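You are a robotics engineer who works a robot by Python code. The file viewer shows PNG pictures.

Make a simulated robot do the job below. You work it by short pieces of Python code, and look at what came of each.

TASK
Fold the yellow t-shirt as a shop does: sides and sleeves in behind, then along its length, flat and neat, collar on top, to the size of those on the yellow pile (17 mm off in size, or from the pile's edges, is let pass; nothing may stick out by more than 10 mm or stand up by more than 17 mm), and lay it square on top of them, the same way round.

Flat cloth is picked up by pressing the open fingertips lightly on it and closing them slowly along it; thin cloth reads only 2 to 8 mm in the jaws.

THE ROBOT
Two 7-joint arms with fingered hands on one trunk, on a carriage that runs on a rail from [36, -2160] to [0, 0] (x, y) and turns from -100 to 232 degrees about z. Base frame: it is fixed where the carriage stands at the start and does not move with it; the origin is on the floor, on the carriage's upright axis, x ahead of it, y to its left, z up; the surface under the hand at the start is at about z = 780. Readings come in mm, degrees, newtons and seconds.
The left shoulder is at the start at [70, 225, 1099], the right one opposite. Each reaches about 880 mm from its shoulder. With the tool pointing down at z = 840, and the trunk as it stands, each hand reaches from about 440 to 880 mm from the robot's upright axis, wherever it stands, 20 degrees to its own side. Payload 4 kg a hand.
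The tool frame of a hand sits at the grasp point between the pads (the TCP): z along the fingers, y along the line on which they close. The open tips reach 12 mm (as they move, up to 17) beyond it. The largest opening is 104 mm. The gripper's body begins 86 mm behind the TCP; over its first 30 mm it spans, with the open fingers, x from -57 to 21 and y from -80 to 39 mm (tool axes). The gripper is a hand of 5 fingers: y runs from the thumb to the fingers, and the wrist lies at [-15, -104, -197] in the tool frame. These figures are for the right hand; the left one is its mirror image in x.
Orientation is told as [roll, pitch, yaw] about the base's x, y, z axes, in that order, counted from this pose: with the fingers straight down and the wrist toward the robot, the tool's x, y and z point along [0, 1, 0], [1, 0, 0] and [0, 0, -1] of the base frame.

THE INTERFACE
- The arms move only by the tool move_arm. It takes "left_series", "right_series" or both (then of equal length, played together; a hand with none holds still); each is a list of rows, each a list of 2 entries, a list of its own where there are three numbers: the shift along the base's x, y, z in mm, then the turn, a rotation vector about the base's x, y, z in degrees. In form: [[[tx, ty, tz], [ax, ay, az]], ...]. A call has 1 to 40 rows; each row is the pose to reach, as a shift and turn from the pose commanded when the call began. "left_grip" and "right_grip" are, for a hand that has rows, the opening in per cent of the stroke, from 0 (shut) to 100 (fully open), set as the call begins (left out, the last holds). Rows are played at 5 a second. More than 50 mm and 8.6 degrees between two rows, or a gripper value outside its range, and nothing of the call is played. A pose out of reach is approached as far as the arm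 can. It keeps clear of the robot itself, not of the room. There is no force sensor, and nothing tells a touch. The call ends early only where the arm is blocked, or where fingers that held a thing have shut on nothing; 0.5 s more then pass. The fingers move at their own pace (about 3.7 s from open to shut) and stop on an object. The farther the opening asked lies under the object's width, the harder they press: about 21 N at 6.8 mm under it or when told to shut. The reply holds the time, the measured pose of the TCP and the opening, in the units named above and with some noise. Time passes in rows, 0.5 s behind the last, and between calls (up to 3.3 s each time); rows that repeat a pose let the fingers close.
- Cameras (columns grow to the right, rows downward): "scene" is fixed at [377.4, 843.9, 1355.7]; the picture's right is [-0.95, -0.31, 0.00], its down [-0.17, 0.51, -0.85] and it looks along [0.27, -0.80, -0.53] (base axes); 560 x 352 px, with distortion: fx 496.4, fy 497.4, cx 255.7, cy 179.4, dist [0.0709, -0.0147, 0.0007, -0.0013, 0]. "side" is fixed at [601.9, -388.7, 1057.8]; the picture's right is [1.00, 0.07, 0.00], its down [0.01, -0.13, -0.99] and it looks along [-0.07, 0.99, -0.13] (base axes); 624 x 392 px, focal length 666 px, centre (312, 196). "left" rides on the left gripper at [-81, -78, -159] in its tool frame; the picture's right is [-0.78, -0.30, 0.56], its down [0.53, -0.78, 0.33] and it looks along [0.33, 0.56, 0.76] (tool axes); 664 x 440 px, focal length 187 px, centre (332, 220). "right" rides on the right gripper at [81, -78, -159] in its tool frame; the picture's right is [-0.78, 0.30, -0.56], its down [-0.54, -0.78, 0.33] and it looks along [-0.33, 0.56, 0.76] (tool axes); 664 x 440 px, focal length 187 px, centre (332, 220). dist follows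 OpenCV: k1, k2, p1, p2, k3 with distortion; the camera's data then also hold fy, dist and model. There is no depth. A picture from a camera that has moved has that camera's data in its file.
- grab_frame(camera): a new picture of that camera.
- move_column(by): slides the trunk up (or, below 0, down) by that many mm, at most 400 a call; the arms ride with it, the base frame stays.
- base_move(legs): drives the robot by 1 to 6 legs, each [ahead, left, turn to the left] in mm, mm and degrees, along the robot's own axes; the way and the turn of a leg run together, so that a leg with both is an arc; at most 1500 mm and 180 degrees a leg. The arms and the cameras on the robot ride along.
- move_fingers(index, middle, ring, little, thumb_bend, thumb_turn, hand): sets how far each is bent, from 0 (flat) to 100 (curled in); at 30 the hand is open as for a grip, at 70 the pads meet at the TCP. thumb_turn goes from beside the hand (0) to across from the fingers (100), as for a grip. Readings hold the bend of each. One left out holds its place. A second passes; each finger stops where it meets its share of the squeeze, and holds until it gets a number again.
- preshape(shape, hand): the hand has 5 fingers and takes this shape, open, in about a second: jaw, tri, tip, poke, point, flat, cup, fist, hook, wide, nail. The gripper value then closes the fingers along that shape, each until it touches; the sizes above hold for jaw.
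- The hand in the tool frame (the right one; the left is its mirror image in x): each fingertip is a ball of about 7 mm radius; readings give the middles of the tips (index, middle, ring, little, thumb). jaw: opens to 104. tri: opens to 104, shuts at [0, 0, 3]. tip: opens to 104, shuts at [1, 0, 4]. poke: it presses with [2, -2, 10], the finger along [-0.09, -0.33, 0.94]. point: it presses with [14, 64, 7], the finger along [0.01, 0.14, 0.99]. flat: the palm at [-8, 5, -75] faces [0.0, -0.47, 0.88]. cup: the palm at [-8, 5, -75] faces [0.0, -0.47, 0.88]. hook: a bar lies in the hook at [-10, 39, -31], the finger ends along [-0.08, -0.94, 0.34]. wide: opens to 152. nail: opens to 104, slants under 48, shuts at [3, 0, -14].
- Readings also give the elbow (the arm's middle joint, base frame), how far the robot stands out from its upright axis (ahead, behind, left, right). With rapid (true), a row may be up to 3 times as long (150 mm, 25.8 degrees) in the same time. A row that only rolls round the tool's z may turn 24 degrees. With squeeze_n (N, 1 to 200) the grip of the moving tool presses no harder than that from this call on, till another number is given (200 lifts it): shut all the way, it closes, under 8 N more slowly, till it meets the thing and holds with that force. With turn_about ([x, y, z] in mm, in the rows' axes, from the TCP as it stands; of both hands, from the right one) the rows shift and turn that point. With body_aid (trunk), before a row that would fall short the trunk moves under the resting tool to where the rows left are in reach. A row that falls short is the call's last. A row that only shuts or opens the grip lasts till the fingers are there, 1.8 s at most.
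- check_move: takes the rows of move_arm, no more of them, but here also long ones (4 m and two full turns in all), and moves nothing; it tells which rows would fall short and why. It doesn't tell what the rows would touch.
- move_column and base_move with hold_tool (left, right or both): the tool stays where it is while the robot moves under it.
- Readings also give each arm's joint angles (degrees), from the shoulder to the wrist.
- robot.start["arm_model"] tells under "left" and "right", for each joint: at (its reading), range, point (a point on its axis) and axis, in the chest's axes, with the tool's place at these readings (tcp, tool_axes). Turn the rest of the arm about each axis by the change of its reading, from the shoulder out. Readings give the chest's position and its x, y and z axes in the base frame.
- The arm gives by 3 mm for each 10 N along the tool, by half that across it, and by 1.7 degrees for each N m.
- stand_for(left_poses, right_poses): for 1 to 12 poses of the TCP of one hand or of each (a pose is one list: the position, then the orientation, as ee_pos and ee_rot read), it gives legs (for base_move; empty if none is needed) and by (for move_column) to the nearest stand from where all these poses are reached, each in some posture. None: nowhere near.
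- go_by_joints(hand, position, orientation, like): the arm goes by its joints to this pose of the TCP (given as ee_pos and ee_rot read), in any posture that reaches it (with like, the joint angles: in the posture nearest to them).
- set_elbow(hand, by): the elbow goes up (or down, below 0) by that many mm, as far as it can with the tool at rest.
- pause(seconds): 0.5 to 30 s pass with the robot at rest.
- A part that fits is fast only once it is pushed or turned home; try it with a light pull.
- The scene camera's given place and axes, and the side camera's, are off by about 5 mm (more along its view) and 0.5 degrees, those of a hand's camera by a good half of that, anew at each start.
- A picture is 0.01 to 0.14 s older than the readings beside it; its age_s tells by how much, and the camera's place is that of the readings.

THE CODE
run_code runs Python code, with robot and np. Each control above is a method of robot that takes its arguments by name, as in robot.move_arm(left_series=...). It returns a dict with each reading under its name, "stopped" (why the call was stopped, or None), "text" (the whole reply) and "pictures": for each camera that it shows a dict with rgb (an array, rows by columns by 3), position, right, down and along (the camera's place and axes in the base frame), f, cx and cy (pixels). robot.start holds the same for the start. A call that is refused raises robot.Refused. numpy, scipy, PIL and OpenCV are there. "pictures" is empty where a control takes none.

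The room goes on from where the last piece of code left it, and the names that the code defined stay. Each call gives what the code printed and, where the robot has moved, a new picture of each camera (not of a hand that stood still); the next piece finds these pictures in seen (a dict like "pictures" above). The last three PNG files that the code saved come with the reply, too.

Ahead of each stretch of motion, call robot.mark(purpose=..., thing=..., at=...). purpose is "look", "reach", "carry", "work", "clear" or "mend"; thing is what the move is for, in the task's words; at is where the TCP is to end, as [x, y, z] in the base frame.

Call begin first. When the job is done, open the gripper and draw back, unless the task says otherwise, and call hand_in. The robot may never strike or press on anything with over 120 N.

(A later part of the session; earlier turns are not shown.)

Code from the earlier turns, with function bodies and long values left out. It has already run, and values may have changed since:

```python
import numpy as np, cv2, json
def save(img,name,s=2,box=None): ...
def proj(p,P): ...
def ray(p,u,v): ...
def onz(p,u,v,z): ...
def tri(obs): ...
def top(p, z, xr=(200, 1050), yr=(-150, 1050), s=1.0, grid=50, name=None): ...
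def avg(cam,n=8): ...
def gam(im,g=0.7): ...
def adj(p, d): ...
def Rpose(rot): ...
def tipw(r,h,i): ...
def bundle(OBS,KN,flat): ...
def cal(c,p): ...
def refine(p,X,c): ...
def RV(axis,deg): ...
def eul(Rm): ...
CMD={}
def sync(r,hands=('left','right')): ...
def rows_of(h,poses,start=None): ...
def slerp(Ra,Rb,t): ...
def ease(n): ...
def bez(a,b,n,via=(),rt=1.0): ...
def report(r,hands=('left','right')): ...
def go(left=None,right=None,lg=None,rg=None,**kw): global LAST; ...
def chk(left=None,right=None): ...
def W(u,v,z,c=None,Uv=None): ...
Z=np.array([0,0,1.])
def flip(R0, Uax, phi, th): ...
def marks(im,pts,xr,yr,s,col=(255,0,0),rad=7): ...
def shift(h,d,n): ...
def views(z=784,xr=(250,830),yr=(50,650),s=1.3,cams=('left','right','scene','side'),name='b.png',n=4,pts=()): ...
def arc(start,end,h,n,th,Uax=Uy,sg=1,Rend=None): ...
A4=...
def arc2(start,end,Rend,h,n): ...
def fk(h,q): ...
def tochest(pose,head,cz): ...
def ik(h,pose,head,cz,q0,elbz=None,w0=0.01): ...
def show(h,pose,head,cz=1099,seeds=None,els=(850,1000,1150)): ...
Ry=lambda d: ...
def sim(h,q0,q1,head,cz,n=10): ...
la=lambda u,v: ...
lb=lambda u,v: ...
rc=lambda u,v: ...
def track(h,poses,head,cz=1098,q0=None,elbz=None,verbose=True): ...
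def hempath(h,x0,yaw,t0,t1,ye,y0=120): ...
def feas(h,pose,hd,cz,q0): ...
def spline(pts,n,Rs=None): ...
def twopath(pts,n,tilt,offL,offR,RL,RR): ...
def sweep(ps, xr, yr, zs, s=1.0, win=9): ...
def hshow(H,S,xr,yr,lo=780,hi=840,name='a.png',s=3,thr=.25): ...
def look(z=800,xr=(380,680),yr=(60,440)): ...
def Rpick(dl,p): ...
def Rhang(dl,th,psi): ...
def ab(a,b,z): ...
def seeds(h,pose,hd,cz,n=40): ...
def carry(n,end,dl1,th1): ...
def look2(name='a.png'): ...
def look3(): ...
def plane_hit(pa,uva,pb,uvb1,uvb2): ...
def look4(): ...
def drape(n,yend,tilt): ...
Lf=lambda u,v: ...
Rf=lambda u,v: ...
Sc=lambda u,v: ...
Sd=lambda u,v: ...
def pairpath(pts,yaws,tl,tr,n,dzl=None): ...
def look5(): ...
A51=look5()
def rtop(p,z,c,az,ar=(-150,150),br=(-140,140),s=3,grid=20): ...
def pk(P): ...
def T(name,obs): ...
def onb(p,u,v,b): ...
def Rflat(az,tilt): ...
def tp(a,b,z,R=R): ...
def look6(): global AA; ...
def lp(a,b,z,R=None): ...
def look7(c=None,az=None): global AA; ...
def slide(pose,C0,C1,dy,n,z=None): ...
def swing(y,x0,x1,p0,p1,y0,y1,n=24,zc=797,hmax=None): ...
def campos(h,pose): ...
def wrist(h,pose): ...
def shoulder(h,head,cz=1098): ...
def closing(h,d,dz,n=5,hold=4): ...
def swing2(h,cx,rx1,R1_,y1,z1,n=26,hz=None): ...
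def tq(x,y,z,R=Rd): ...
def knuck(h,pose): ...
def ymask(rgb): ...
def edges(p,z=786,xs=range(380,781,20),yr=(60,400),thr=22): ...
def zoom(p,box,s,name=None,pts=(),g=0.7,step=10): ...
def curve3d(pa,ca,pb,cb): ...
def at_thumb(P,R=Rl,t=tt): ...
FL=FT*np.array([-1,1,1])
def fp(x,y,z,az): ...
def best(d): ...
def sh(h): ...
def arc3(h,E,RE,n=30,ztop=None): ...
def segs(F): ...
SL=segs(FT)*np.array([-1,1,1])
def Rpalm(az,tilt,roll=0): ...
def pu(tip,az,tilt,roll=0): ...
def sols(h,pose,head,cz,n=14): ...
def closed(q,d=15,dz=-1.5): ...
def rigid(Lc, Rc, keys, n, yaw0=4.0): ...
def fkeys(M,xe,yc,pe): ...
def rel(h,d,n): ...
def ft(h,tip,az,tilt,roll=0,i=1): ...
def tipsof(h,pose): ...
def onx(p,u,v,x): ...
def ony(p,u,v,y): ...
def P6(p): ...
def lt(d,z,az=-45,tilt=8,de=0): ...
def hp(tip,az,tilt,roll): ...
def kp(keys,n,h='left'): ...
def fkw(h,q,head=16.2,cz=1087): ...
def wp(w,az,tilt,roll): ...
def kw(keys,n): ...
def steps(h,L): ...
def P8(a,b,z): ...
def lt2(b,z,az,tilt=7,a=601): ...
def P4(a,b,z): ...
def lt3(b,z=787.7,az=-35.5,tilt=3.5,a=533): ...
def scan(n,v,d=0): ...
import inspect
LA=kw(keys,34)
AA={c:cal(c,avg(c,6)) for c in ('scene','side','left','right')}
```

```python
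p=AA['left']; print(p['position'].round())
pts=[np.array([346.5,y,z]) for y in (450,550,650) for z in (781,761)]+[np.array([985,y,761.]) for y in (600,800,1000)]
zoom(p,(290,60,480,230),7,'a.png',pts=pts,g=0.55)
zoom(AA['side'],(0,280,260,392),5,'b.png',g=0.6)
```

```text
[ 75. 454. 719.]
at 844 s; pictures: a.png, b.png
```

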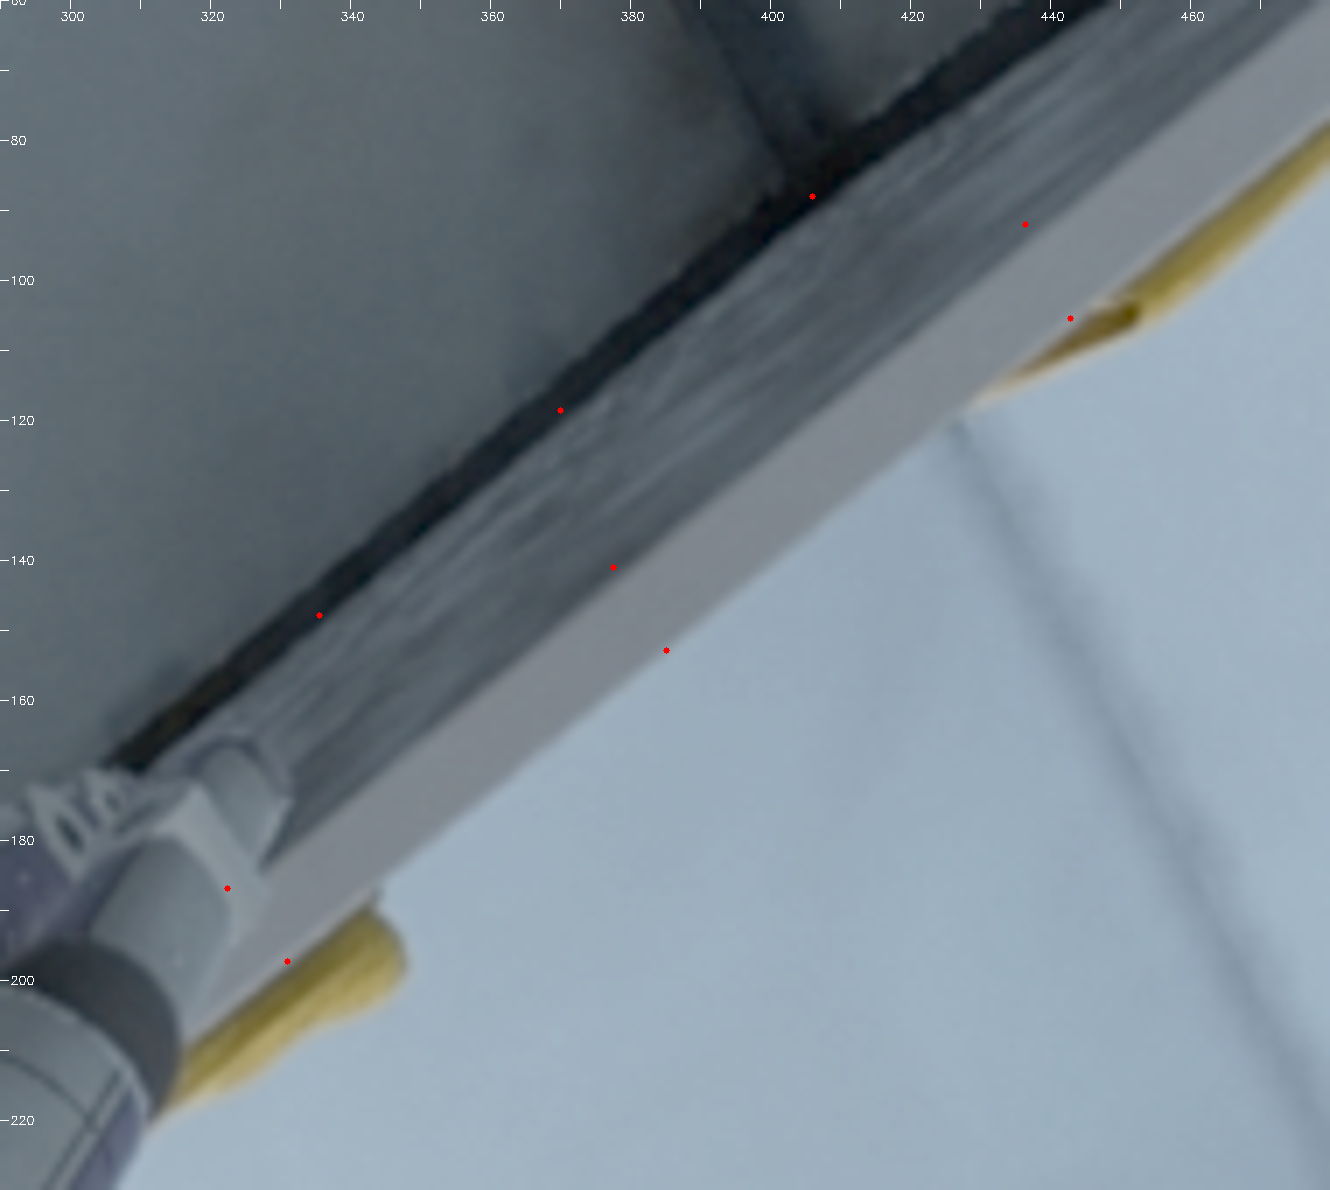

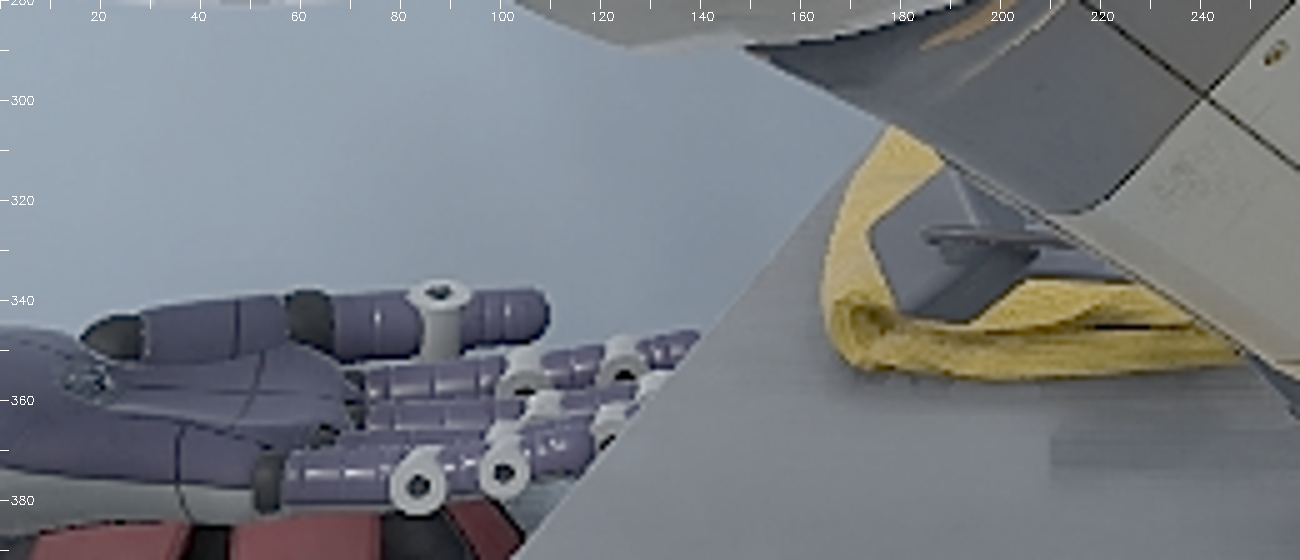

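```python
r=robot.preshape(shape='cup',hand='left'); LAST=r
report(r,['left'])
print([k for k in r.keys() if k.startswith('left')])
print([tipw(r,'left',i).round(1).tolist() for i in range(5)])
AA={c:cal(c,avg(c,6)) for c in ('side','left')}
zoom(AA['side'],(0,280,260,392),5,'b.png',g=0.6)
```

```text
t 844.5 stopped None chest z 1087.1
left [245.3 417.1 809.4] [179.7, 34.3, 15.1] err [-0.2  0.4 -0.3] [-0.2 -0.3  0.3] open 59.3 bend [0.0, 0.0, 0.0, 0.0, 32.0, 3.0]
   tips [[304.2, 452.8, 730.4], [321.3, 428.5, 728.4], [320.2, 399.2, 729.7], [245.9, 472.2, 754.0]] joints [-39.7, -1.0, 17.9, 112.0, -17.3, 39.3, -151.0] elbow [-189.0, 180.0, 813.0]
['left_ee_pos', 'left_ee_rot', 'left_opening', 'left_shape', 'left_bend', 'left_fingertips', 'left_joint angles', 'left_elbow']
[[304.2, 452.8, 730.4], [321.3, 428.5, 728.4], [320.2, 399.2, 729.7], [301.2, 365.9, 733.2], [245.9, 472.2, 754.0]]
at 844 s; pictures: scene, left, side, b.png
```

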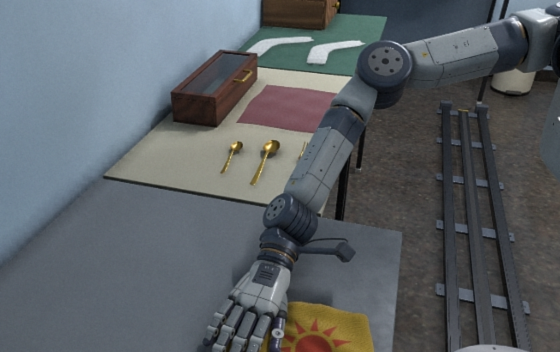

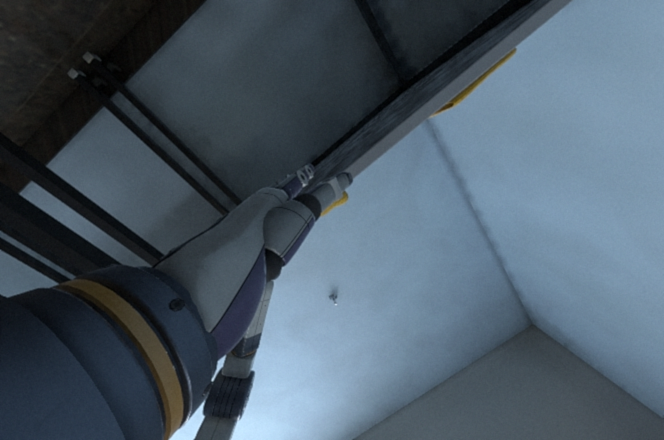

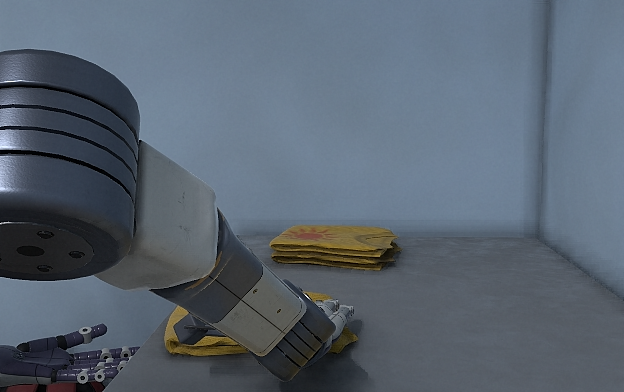

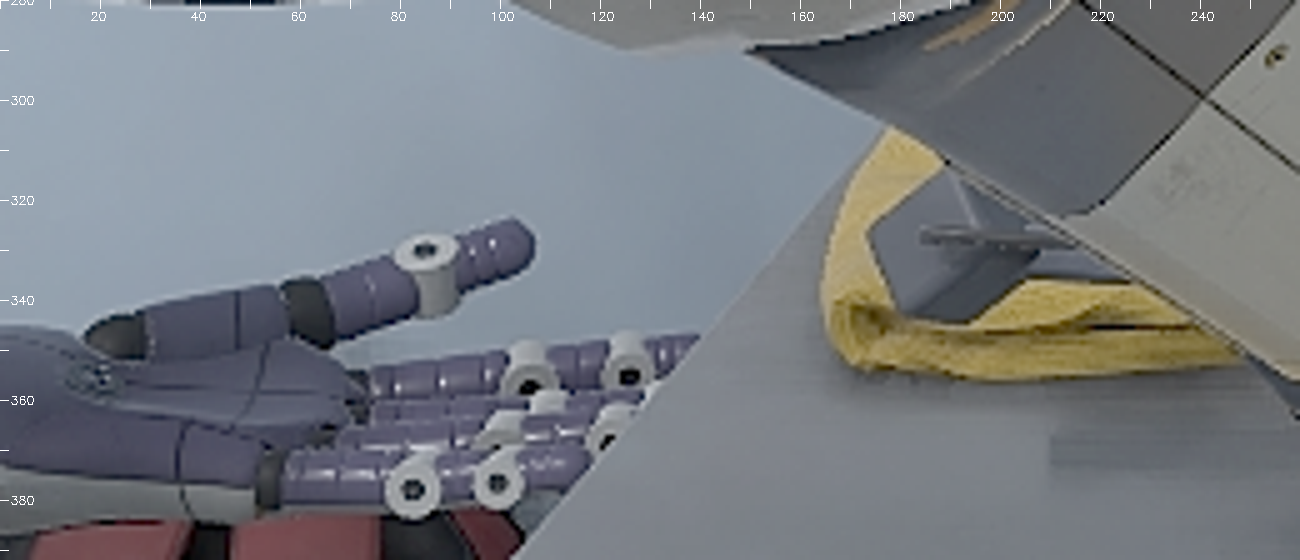

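```python
r=robot.move_fingers(thumb_bend=66,thumb_turn=0,hand='left'); LAST=r
report(r,['left']); print(r['left_fingertips'])
AA={c:cal(c,avg(c,6)) for c in ('side','left')}
zoom(AA['side'],(0,280,260,392),5,'b.png',g=0.6)
```

```text
t 845.8 stopped None chest z 1087.0
left [245.2 417.  809.4] [179.7, 34.3, 15.1] err [-0.3  0.3 -0.3] [-0.2 -0.3  0.3] open 79.9 bend [0.0, 0.0, 0.0, 0.0, 87.0, 21.0]
   tips [[304.1, 452.7, 730.4], [322.1, 428.2, 728.6], [321.7, 398.5, 729.1], [220.2, 487.8, 760.3]] joints [-39.7, -1.0, 17.9, 112.0, -17.3, 39.3, -151.0] elbow [-190.0, 179.0, 813.0]
[[-19.3, 99.2, -27.8], [9.1, 109.3, -23.3], [37.7, 102.3, -27.6], [63.8, 76.5, -40.4], [-75.1, 23.0, -43.4]]
at 847 s; pictures: scene, left, side, b.png
```

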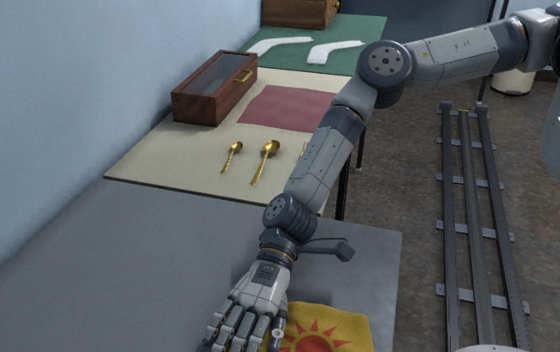

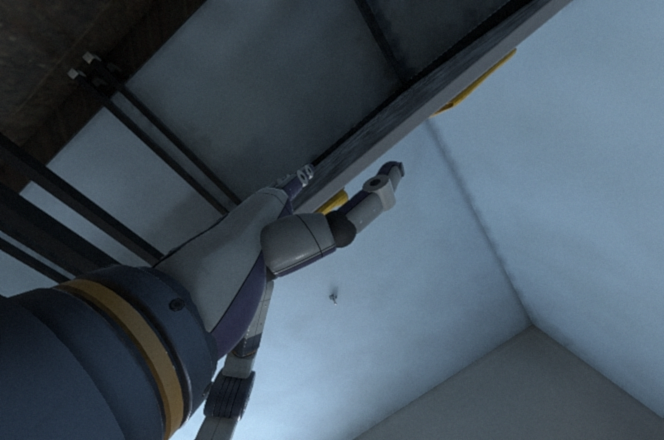

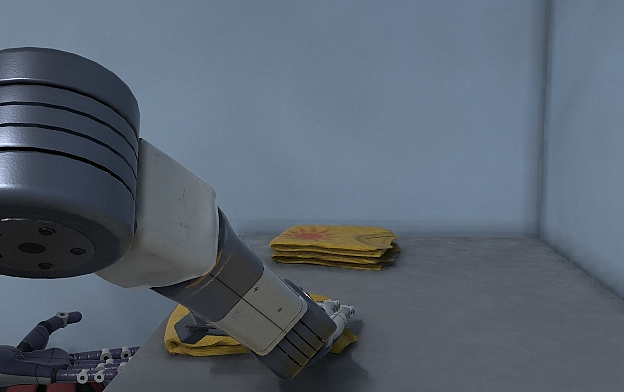

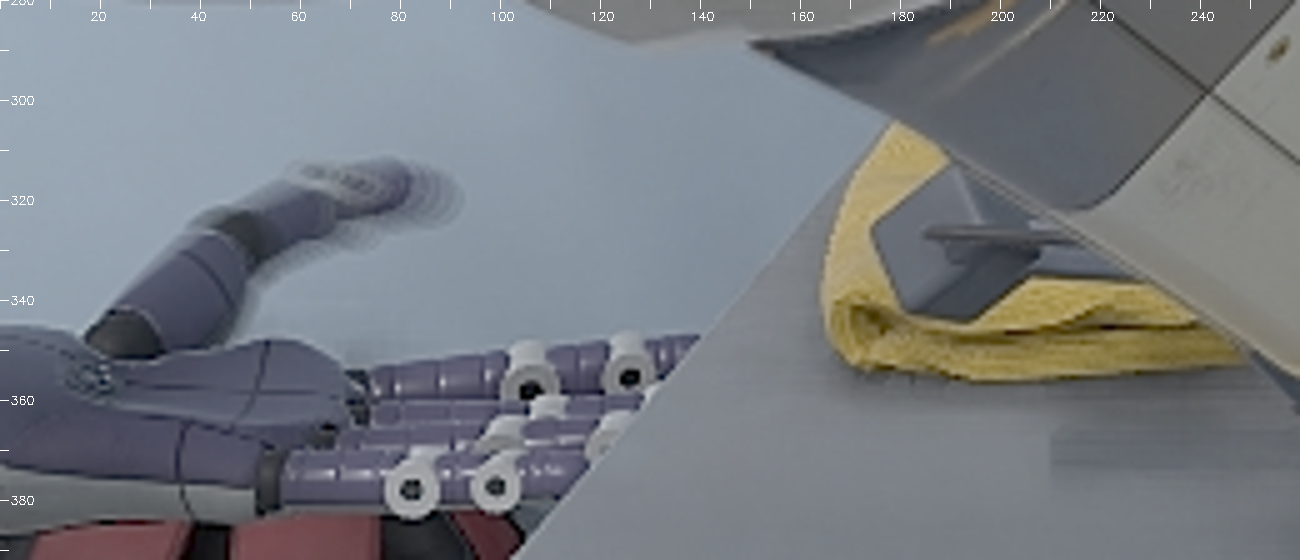

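```python
r=robot.grab_frame(camera='side'); 
print(r.keys())
if 'left_fingertips' in r:
    report(r,['left']); print(r['left_fingertips'])
AA={c:cal(c,avg(c,6)) for c in ('side','left')}
zoom(AA['side'],(0,280,260,392),5,'b.png',g=0.6); save(gam(AA['left']['rgb']),'a.png',1.5)
```

```text
dict_keys(['stopped', 'text', 'taken', 'pictures'])
at 847 s; pictures: b.png, a.png
```

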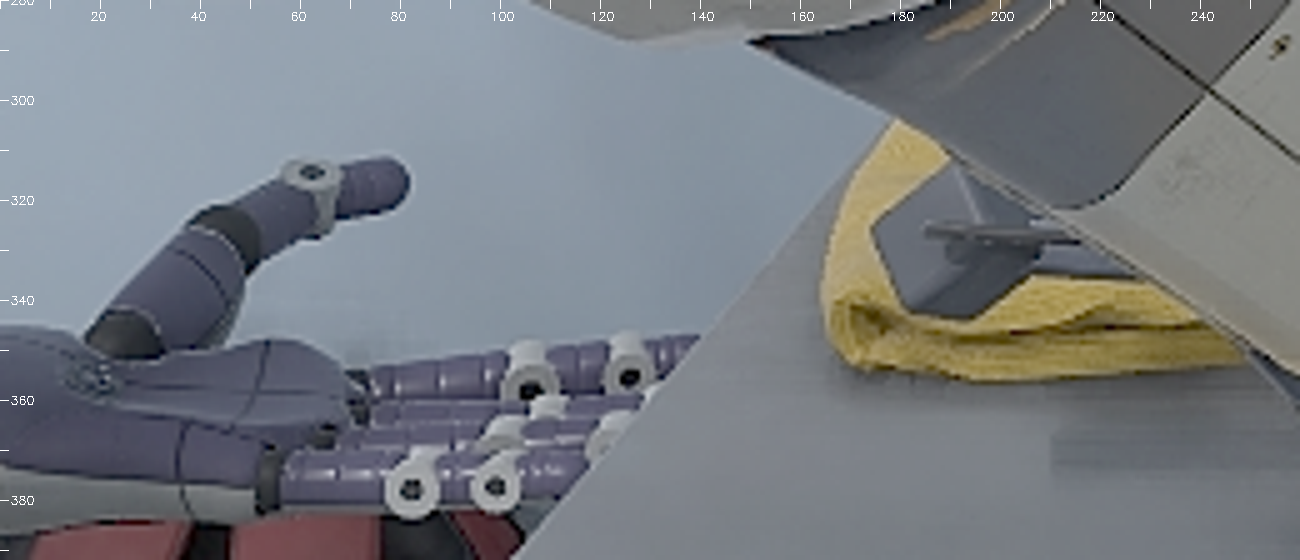

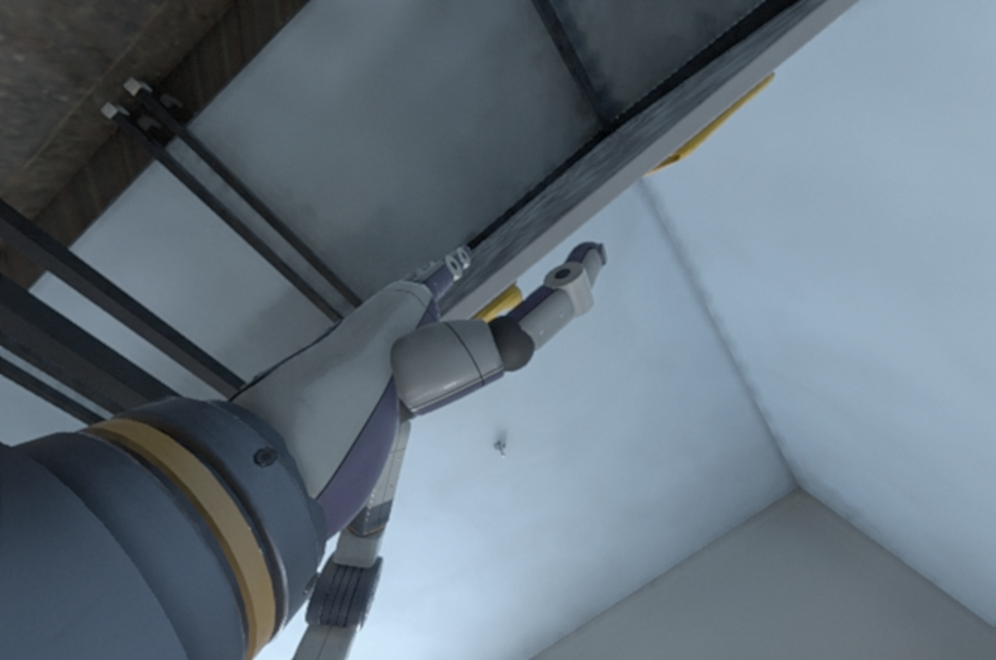

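```python
Rl=CMD['left'][1]; pl=np.array(LAST['left_ee_pos'])
nrm=Rl@np.array([0,-.477,.879]); alg=Rl@np.array([0,.879,.477]); lat=-Rl[:,0]; pc=pl+Rl@np.array([8,5,-75.])
def hf(P): d=np.array(P)-pc; return np.round([d@alg,d@lat,d@nrm],1)
for nm,s,l in [('tip',(76.5,316),(591/1.5,254/1.5)),('ip',(62.5,318),(566/1.5,284/1.5)),('mp',(45,327),(512/1.5,344/1.5))]:
    P,e=tri([(AA['side'],*s),(AA['left'],*l)]); print(nm,P.round(),e,hf(P))
for i in range(4): print(hf(tipw(LAST,'left',i)))
print([hf(pl+Rl@f) for f in FL])
```

```text
tip [199. 497. 761.] [array([0.3, 0.9]), array([1.4, 1.3])] [13.  97.6 18.1]
ip [188. 479. 763.] [array([0.7, 2. ]), array([3.5, 3.1])] [-2.9 82.5 17.8]
mp [178. 446. 763.] [array([0.3, 0.7]), array([1.3, 1.2])] [-20.9  53.1  15.8]
[105.5  27.3  -3.3]
[116.6  -1.1  -4. ]
[108.6 -29.7  -4.3]
[ 79.9 -55.9  -3.2]
[array([104.2,  20.2,   0.4]), array([114.9,  -3.8,   2. ]), array([105.1, -25.7,   0.4]), array([ 79.3, -46. ,  -0.2]), array([57.5, 49.3,  0.8])]
at 847 s; pictures: none, as the robot has not moved
```

```python
r=robot.preshape(shape='flat',hand='left'); LAST=r
report(r,['left']); print(r['left_fingertips'])
C0=P4(560,363,0); C1=np.array([346.5,413,0]); print(C0)
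N=22
RS=slide(CMD['right'],C0,C1,-4.5,N)
S=np.array([(C0[0]-C1[0])*(0.5-0.5*np.cos(np.pi*i/N)) for i in range(1,N+1)]); print(S.round())
St=S[-1]
LS=[]
for s in S:
    if s<82:
        u=s/82; u=u*u*(3-2*u) ; x=322+(334+St-82-322)*u; z=735+(728-735)*min(1,u*3); t=6+4*u
    else:
        x=334+St-s; t=10; z=728+(746-728)*(s-82)/(St-82)
    LS.append(hp((x,425,z),15,t,180))
print(steps('left',LS),steps('right',RS))
# clearance of the hand's upper surface under the table edge
for p in LS:
    P=p[0]+SL@p[1].T; m=P[:,0]>346.5-8
    print(tipsof('left',p)[1], (P[m,2].max()+9).round(1) if m.any() else None)
chk(LS,RS)
o=track('right',RS[-1:],16.2,cz=1087)
```

```text
t 847.6 stopped None chest z 1087.1
left [245.3 417.1 809.4] [179.7, 34.3, 15.1] err [-0.2  0.4 -0.3] [-0.2 -0.3  0.3] open 0.0 bend [0.0, 0.0, 0.0, 0.0, 74.0, 16.0]
   tips [[305.1, 445.4, 732.6], [321.5, 425.6, 733.2], [317.7, 401.7, 734.6], [251.5, 465.4, 739.3]] joints [-39.7, -1.0, 17.9, 112.0, -17.3, 39.3, -151.0] elbow [-189.0, 180.0, 813.0]
[[-11.9, 97.1, -26.7], [11.5, 105.5, -20.3], [33.6, 96.6, -24.8], [54.9, 75.2, -36.3], [-45.3, 54.9, -47.2]]
[529.79305514 405.81808575   0.        ]
[  1.   4.   8.  15.  22.  32.  42.  54.  66.  79.  92. 105. 117. 130.
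 141. 152. 161. 169. 175. 180. 182. 183.]
(np.float64(24.1), np.float64(0.8)) (np.float64(13.2), np.float64(0.3))
[322. 425. 735.] None
[322.7 425.  734.9] None
[325.2 425.  734.4] None
[331.4 425.  733.3] None
[342.7 425.  731.2] 740.2
[359.6 425.  728. ] 739.0
[380.9 425.  728. ] 743.1
[403.9 425.  728. ] 747.5
[423.8 425.  728. ] 752.1
[434.7 425.  728. ] 752.7
[425.6 425.  729.7] 754.5
[412.6 425.  732. ] 754.8
[399.8 425.  734.3] 755.1
[387.6 425.  736.5] 753.4
[376.1 425.  738.5] 753.5
[365.6 425.  740.4] 753.4
[356.4 425.  742. ] 753.8
[348.5 425.  743.4] 752.6
[342.3 425.  744.5] 753.5
[337.7 425.  745.3] None
[334.9 425.  745.8] None
[334. 425. 746.] None
every row is in reach
left fingertips at the last pose, as now bent (base frame): [[317.0, 445.0, 746.0], [333.0, 426.0, 744.0], [330.0, 402.0, 746.0], [312.0, 374.0, 752.0], [264.0, 464.0, 754.0]]
right fingertips at the last pose, as now bent (base frame): [[345.0, 461.0, 795.0], [369.0, 468.0, 792.0], [390.0, 456.0, 796.0], [408.0, 427.0, 797.0], [315.0, 420.0, 797.0]]
0 [346 387 728] hd 16 [ 59   2 -97  87   6 -29  60] err 0.0 marg 24 1 el [ 406 -106  909]
at 848 s; pictures: scene, left, side
```

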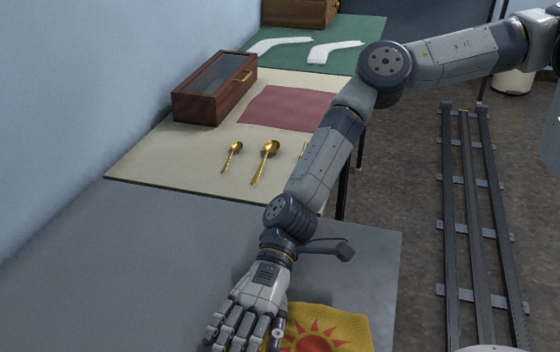

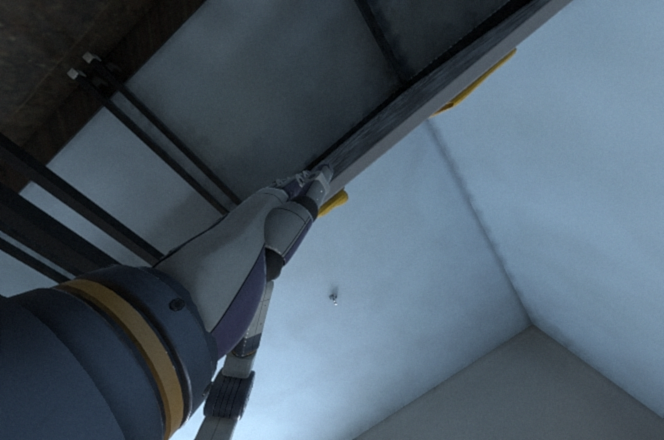

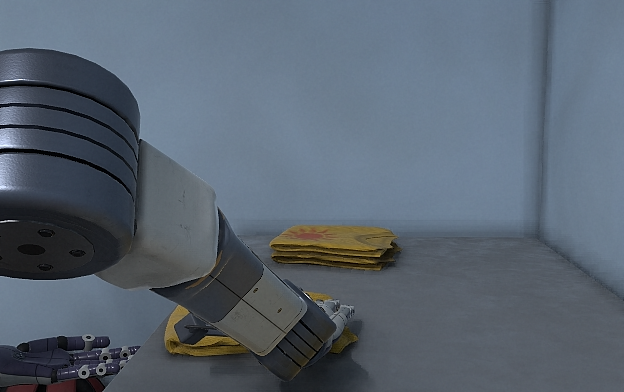

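```python
R0=CMD['right']
def rs(s):
    f=s/St; Rz=RV(Z,-4.5*min(1,s/82)); c=C0+(C1-C0)*np.array([f,min(1,s/82),0]); return (c+Rz@(R0[0]-C0),Rz@R0[1])
n=11; U=[0.5-0.5*np.cos(np.pi*i/n) for i in range(1,n+1)]
RS1=[rs(78*u) for u in U]
LS1=[hp((322+(334+St-78-322)*u,425,735-8*min(1,u*2.5)),15,6+4*u,180) for u in U]
robot.mark(purpose='carry',thing='folded yellow t-shirt, over the table edge onto the left palm',at=[float(v) for v in rs(St)[0]])
r=go(LS1,RS1)
AA={c:cal(c,avg(c,6)) for c in ('side','left','right')}
zoom(AA['side'],(0,260,330,392),4,'b.png',g=0.6)
```

```text
["left joints allow a turn about the tool's z of: [10.0, -150.0]", "right joints allow a turn about the tool's z of: [50.0, -60.0]"]
t 850.6 stopped None chest z 1087.5
left [367.8 418.2 806.5] [-179.8, 38.2, 15.2] err [-0.2  0.1 -0.3] [ 0.2 -0.2  0.1] open 0.0 bend [0.0, 1.0, 0.0, 1.0, 32.0, 0.0]
   tips [[423.6, 445.5, 727.9], [438.7, 425.6, 725.3], [436.3, 403.0, 727.6], [373.0, 461.2, 734.1]] joints [-23.2, 0.4, 10.8, 107.1, -24.0, 23.2, -150.7] elbow [-108.0, 209.0, 767.0]
right [452.  387.2 730.7] [0.4, -28.7, 81.4] err [0.1 0.3 3.1] [ 0.2  0.3 -0.1] open 0.0 bend [0.0, 0.0, 0.0, 1.0, 72.0, 0.0]
   tips [[451.4, 461.0, 797.6], [475.0, 469.2, 797.0], [496.1, 456.2, 799.0], [421.3, 420.7, 800.1]] joints [64.4, 2.7, -96.2, 72.4, 31.0, -12.9, 39.4] elbow [423.0, -108.0, 938.0]
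at 852 s; pictures: scene, right, left, side, b.png
```

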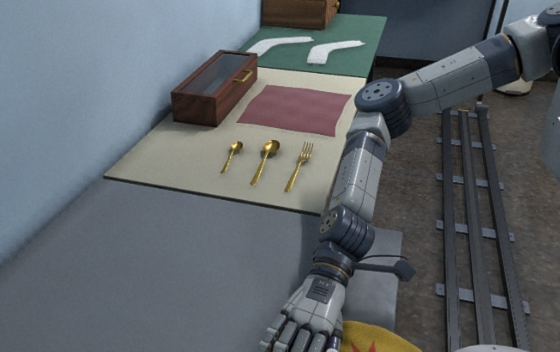

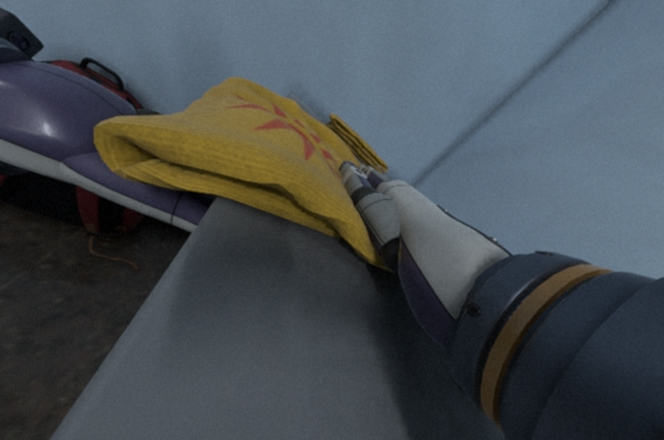

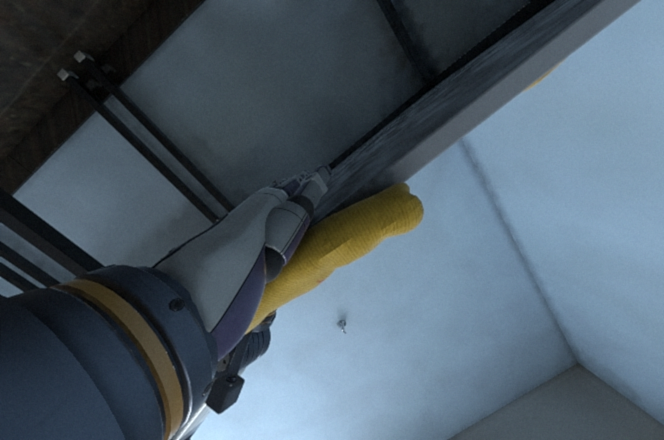

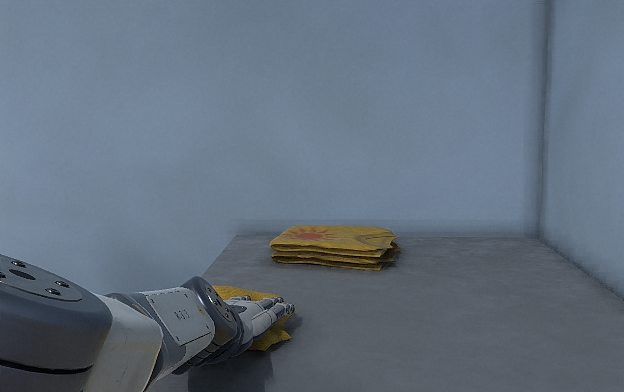

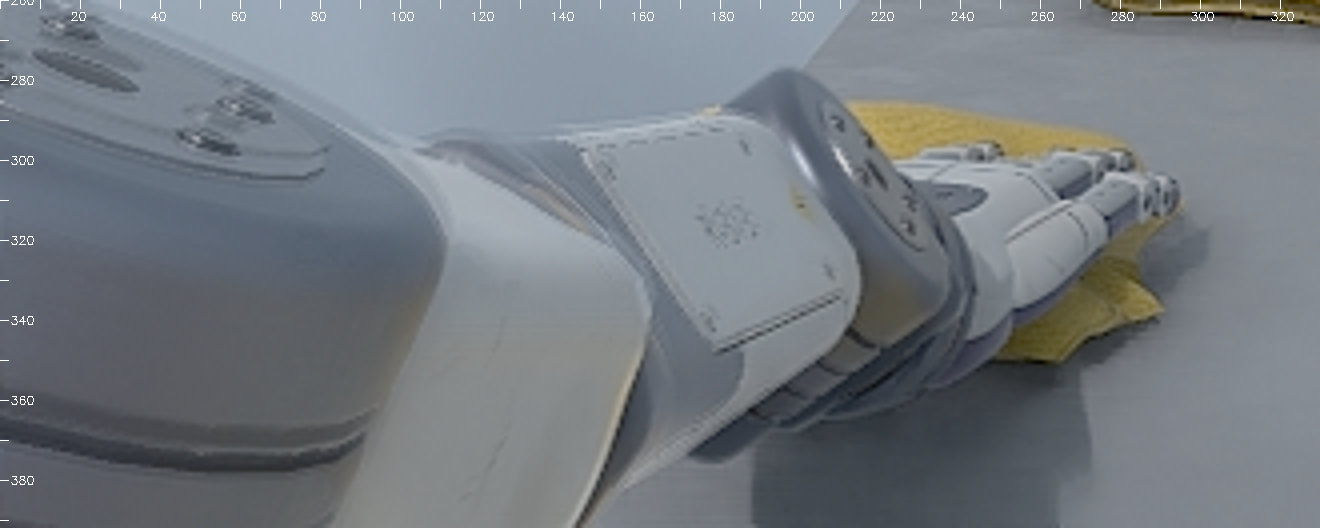

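```python
n=13; U=[0.5-0.5*np.cos(np.pi*i/n) for i in range(1,n+1)]
RS2=[rs(78+(St-78)*u) for u in U]
LS2=[hp((334+(St-78)*(1-u),425,727+20*u),15,10,180) for u in U]
r=go(LS2,RS2)
AA={c:cal(c,avg(c,6)) for c in ('side','left','right')}
save(gam(AA['right']['rgb']),'a.png',2)
```

```text
["left joints allow a turn about the tool's z of: [10.0, -360.0]", "right joints allow a turn about the tool's z of: [30.0, -70.0]"]
t 855.4 stopped None chest z 1087.3
left [262.9 417.7 827.1] [-179.8, 38.3, 15.2] err [ 0.2 -0.4  0.3] [ 0.2 -0.2  0.1] open 0.0 bend [0.0, 1.0, 0.0, 0.0, 32.0, 0.0]
   tips [[318.6, 444.9, 748.3], [333.6, 425.1, 745.8], [331.2, 402.5, 748.1], [268.0, 460.7, 754.7]] joints [-40.5, 1.0, 16.6, 118.0, -19.6, 29.8, -148.4] elbow [-196.0, 190.0, 816.0]
right [346.7 387.2 727.7] [0.0, -28.4, 81.7] err [ 0.2 -0.   0.1] [-0.1  0.   0.2] open 96.0 bend [1.0, 0.0, 0.0, 1.0, 33.0, 0.0]
   tips [[345.3, 460.5, 795.3], [370.2, 468.6, 795.3], [390.3, 456.7, 795.8], [308.7, 420.2, 795.9]] joints [50.1, 1.9, -87.3, 87.1, 13.7, -29.9, 40.8] elbow [379.0, -116.0, 870.0]
at 856 s; pictures: scene, right, left, side, a.png
```

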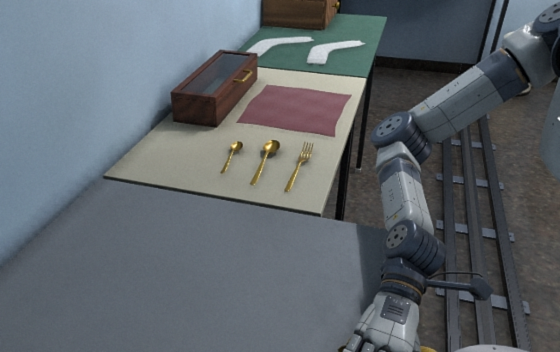

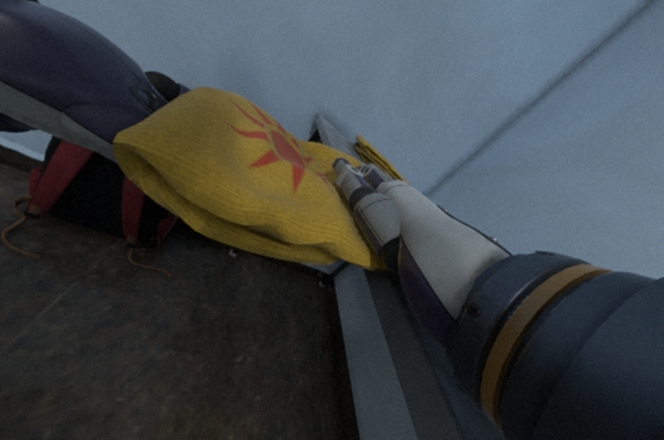

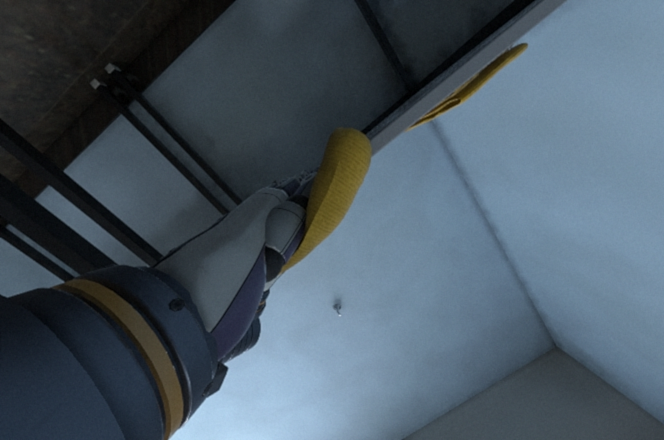

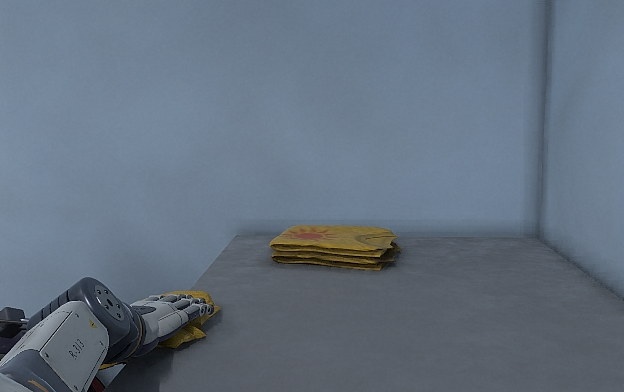

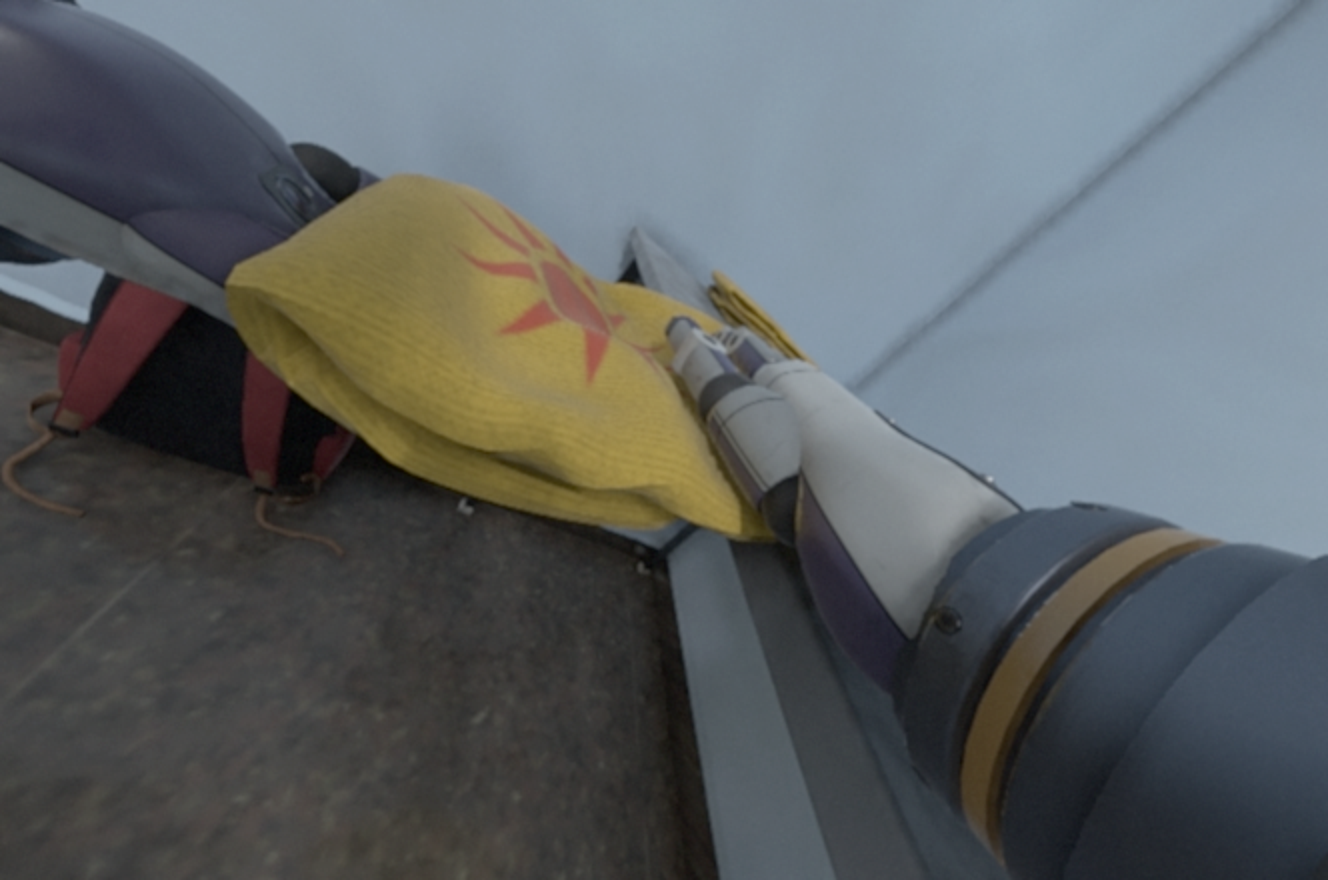

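```python
p=AA['right']; print(p['position'].round())
pts=[np.array([346.5,y,z]) for y in (300,325,350,400) for z in (781,762)]
zoom(p,(250,180,420,310),8,'a.png',pts=pts,g=0.5)
zoom(AA['side'],(130,275,240,365),10,'b.png',g=0.6)
zoom(AA['left'],(250,100,420,300),5,'c.png',g=0.5)
for uv in [(330,263),(345,260),(300,261),(200,235),(116,142)]: print(uv,ony(p,*uv,326).round())
```

```text
[244. 254. 828.]
(330, 263) [304. 326. 767.]
(345, 260) [310. 326. 773.]
(300, 261) [289. 326. 759.]
(200, 235) [240. 326. 751.]
(116, 142) [207. 326. 777.]
at 856 s; pictures: a.png, b.png, c.png
```

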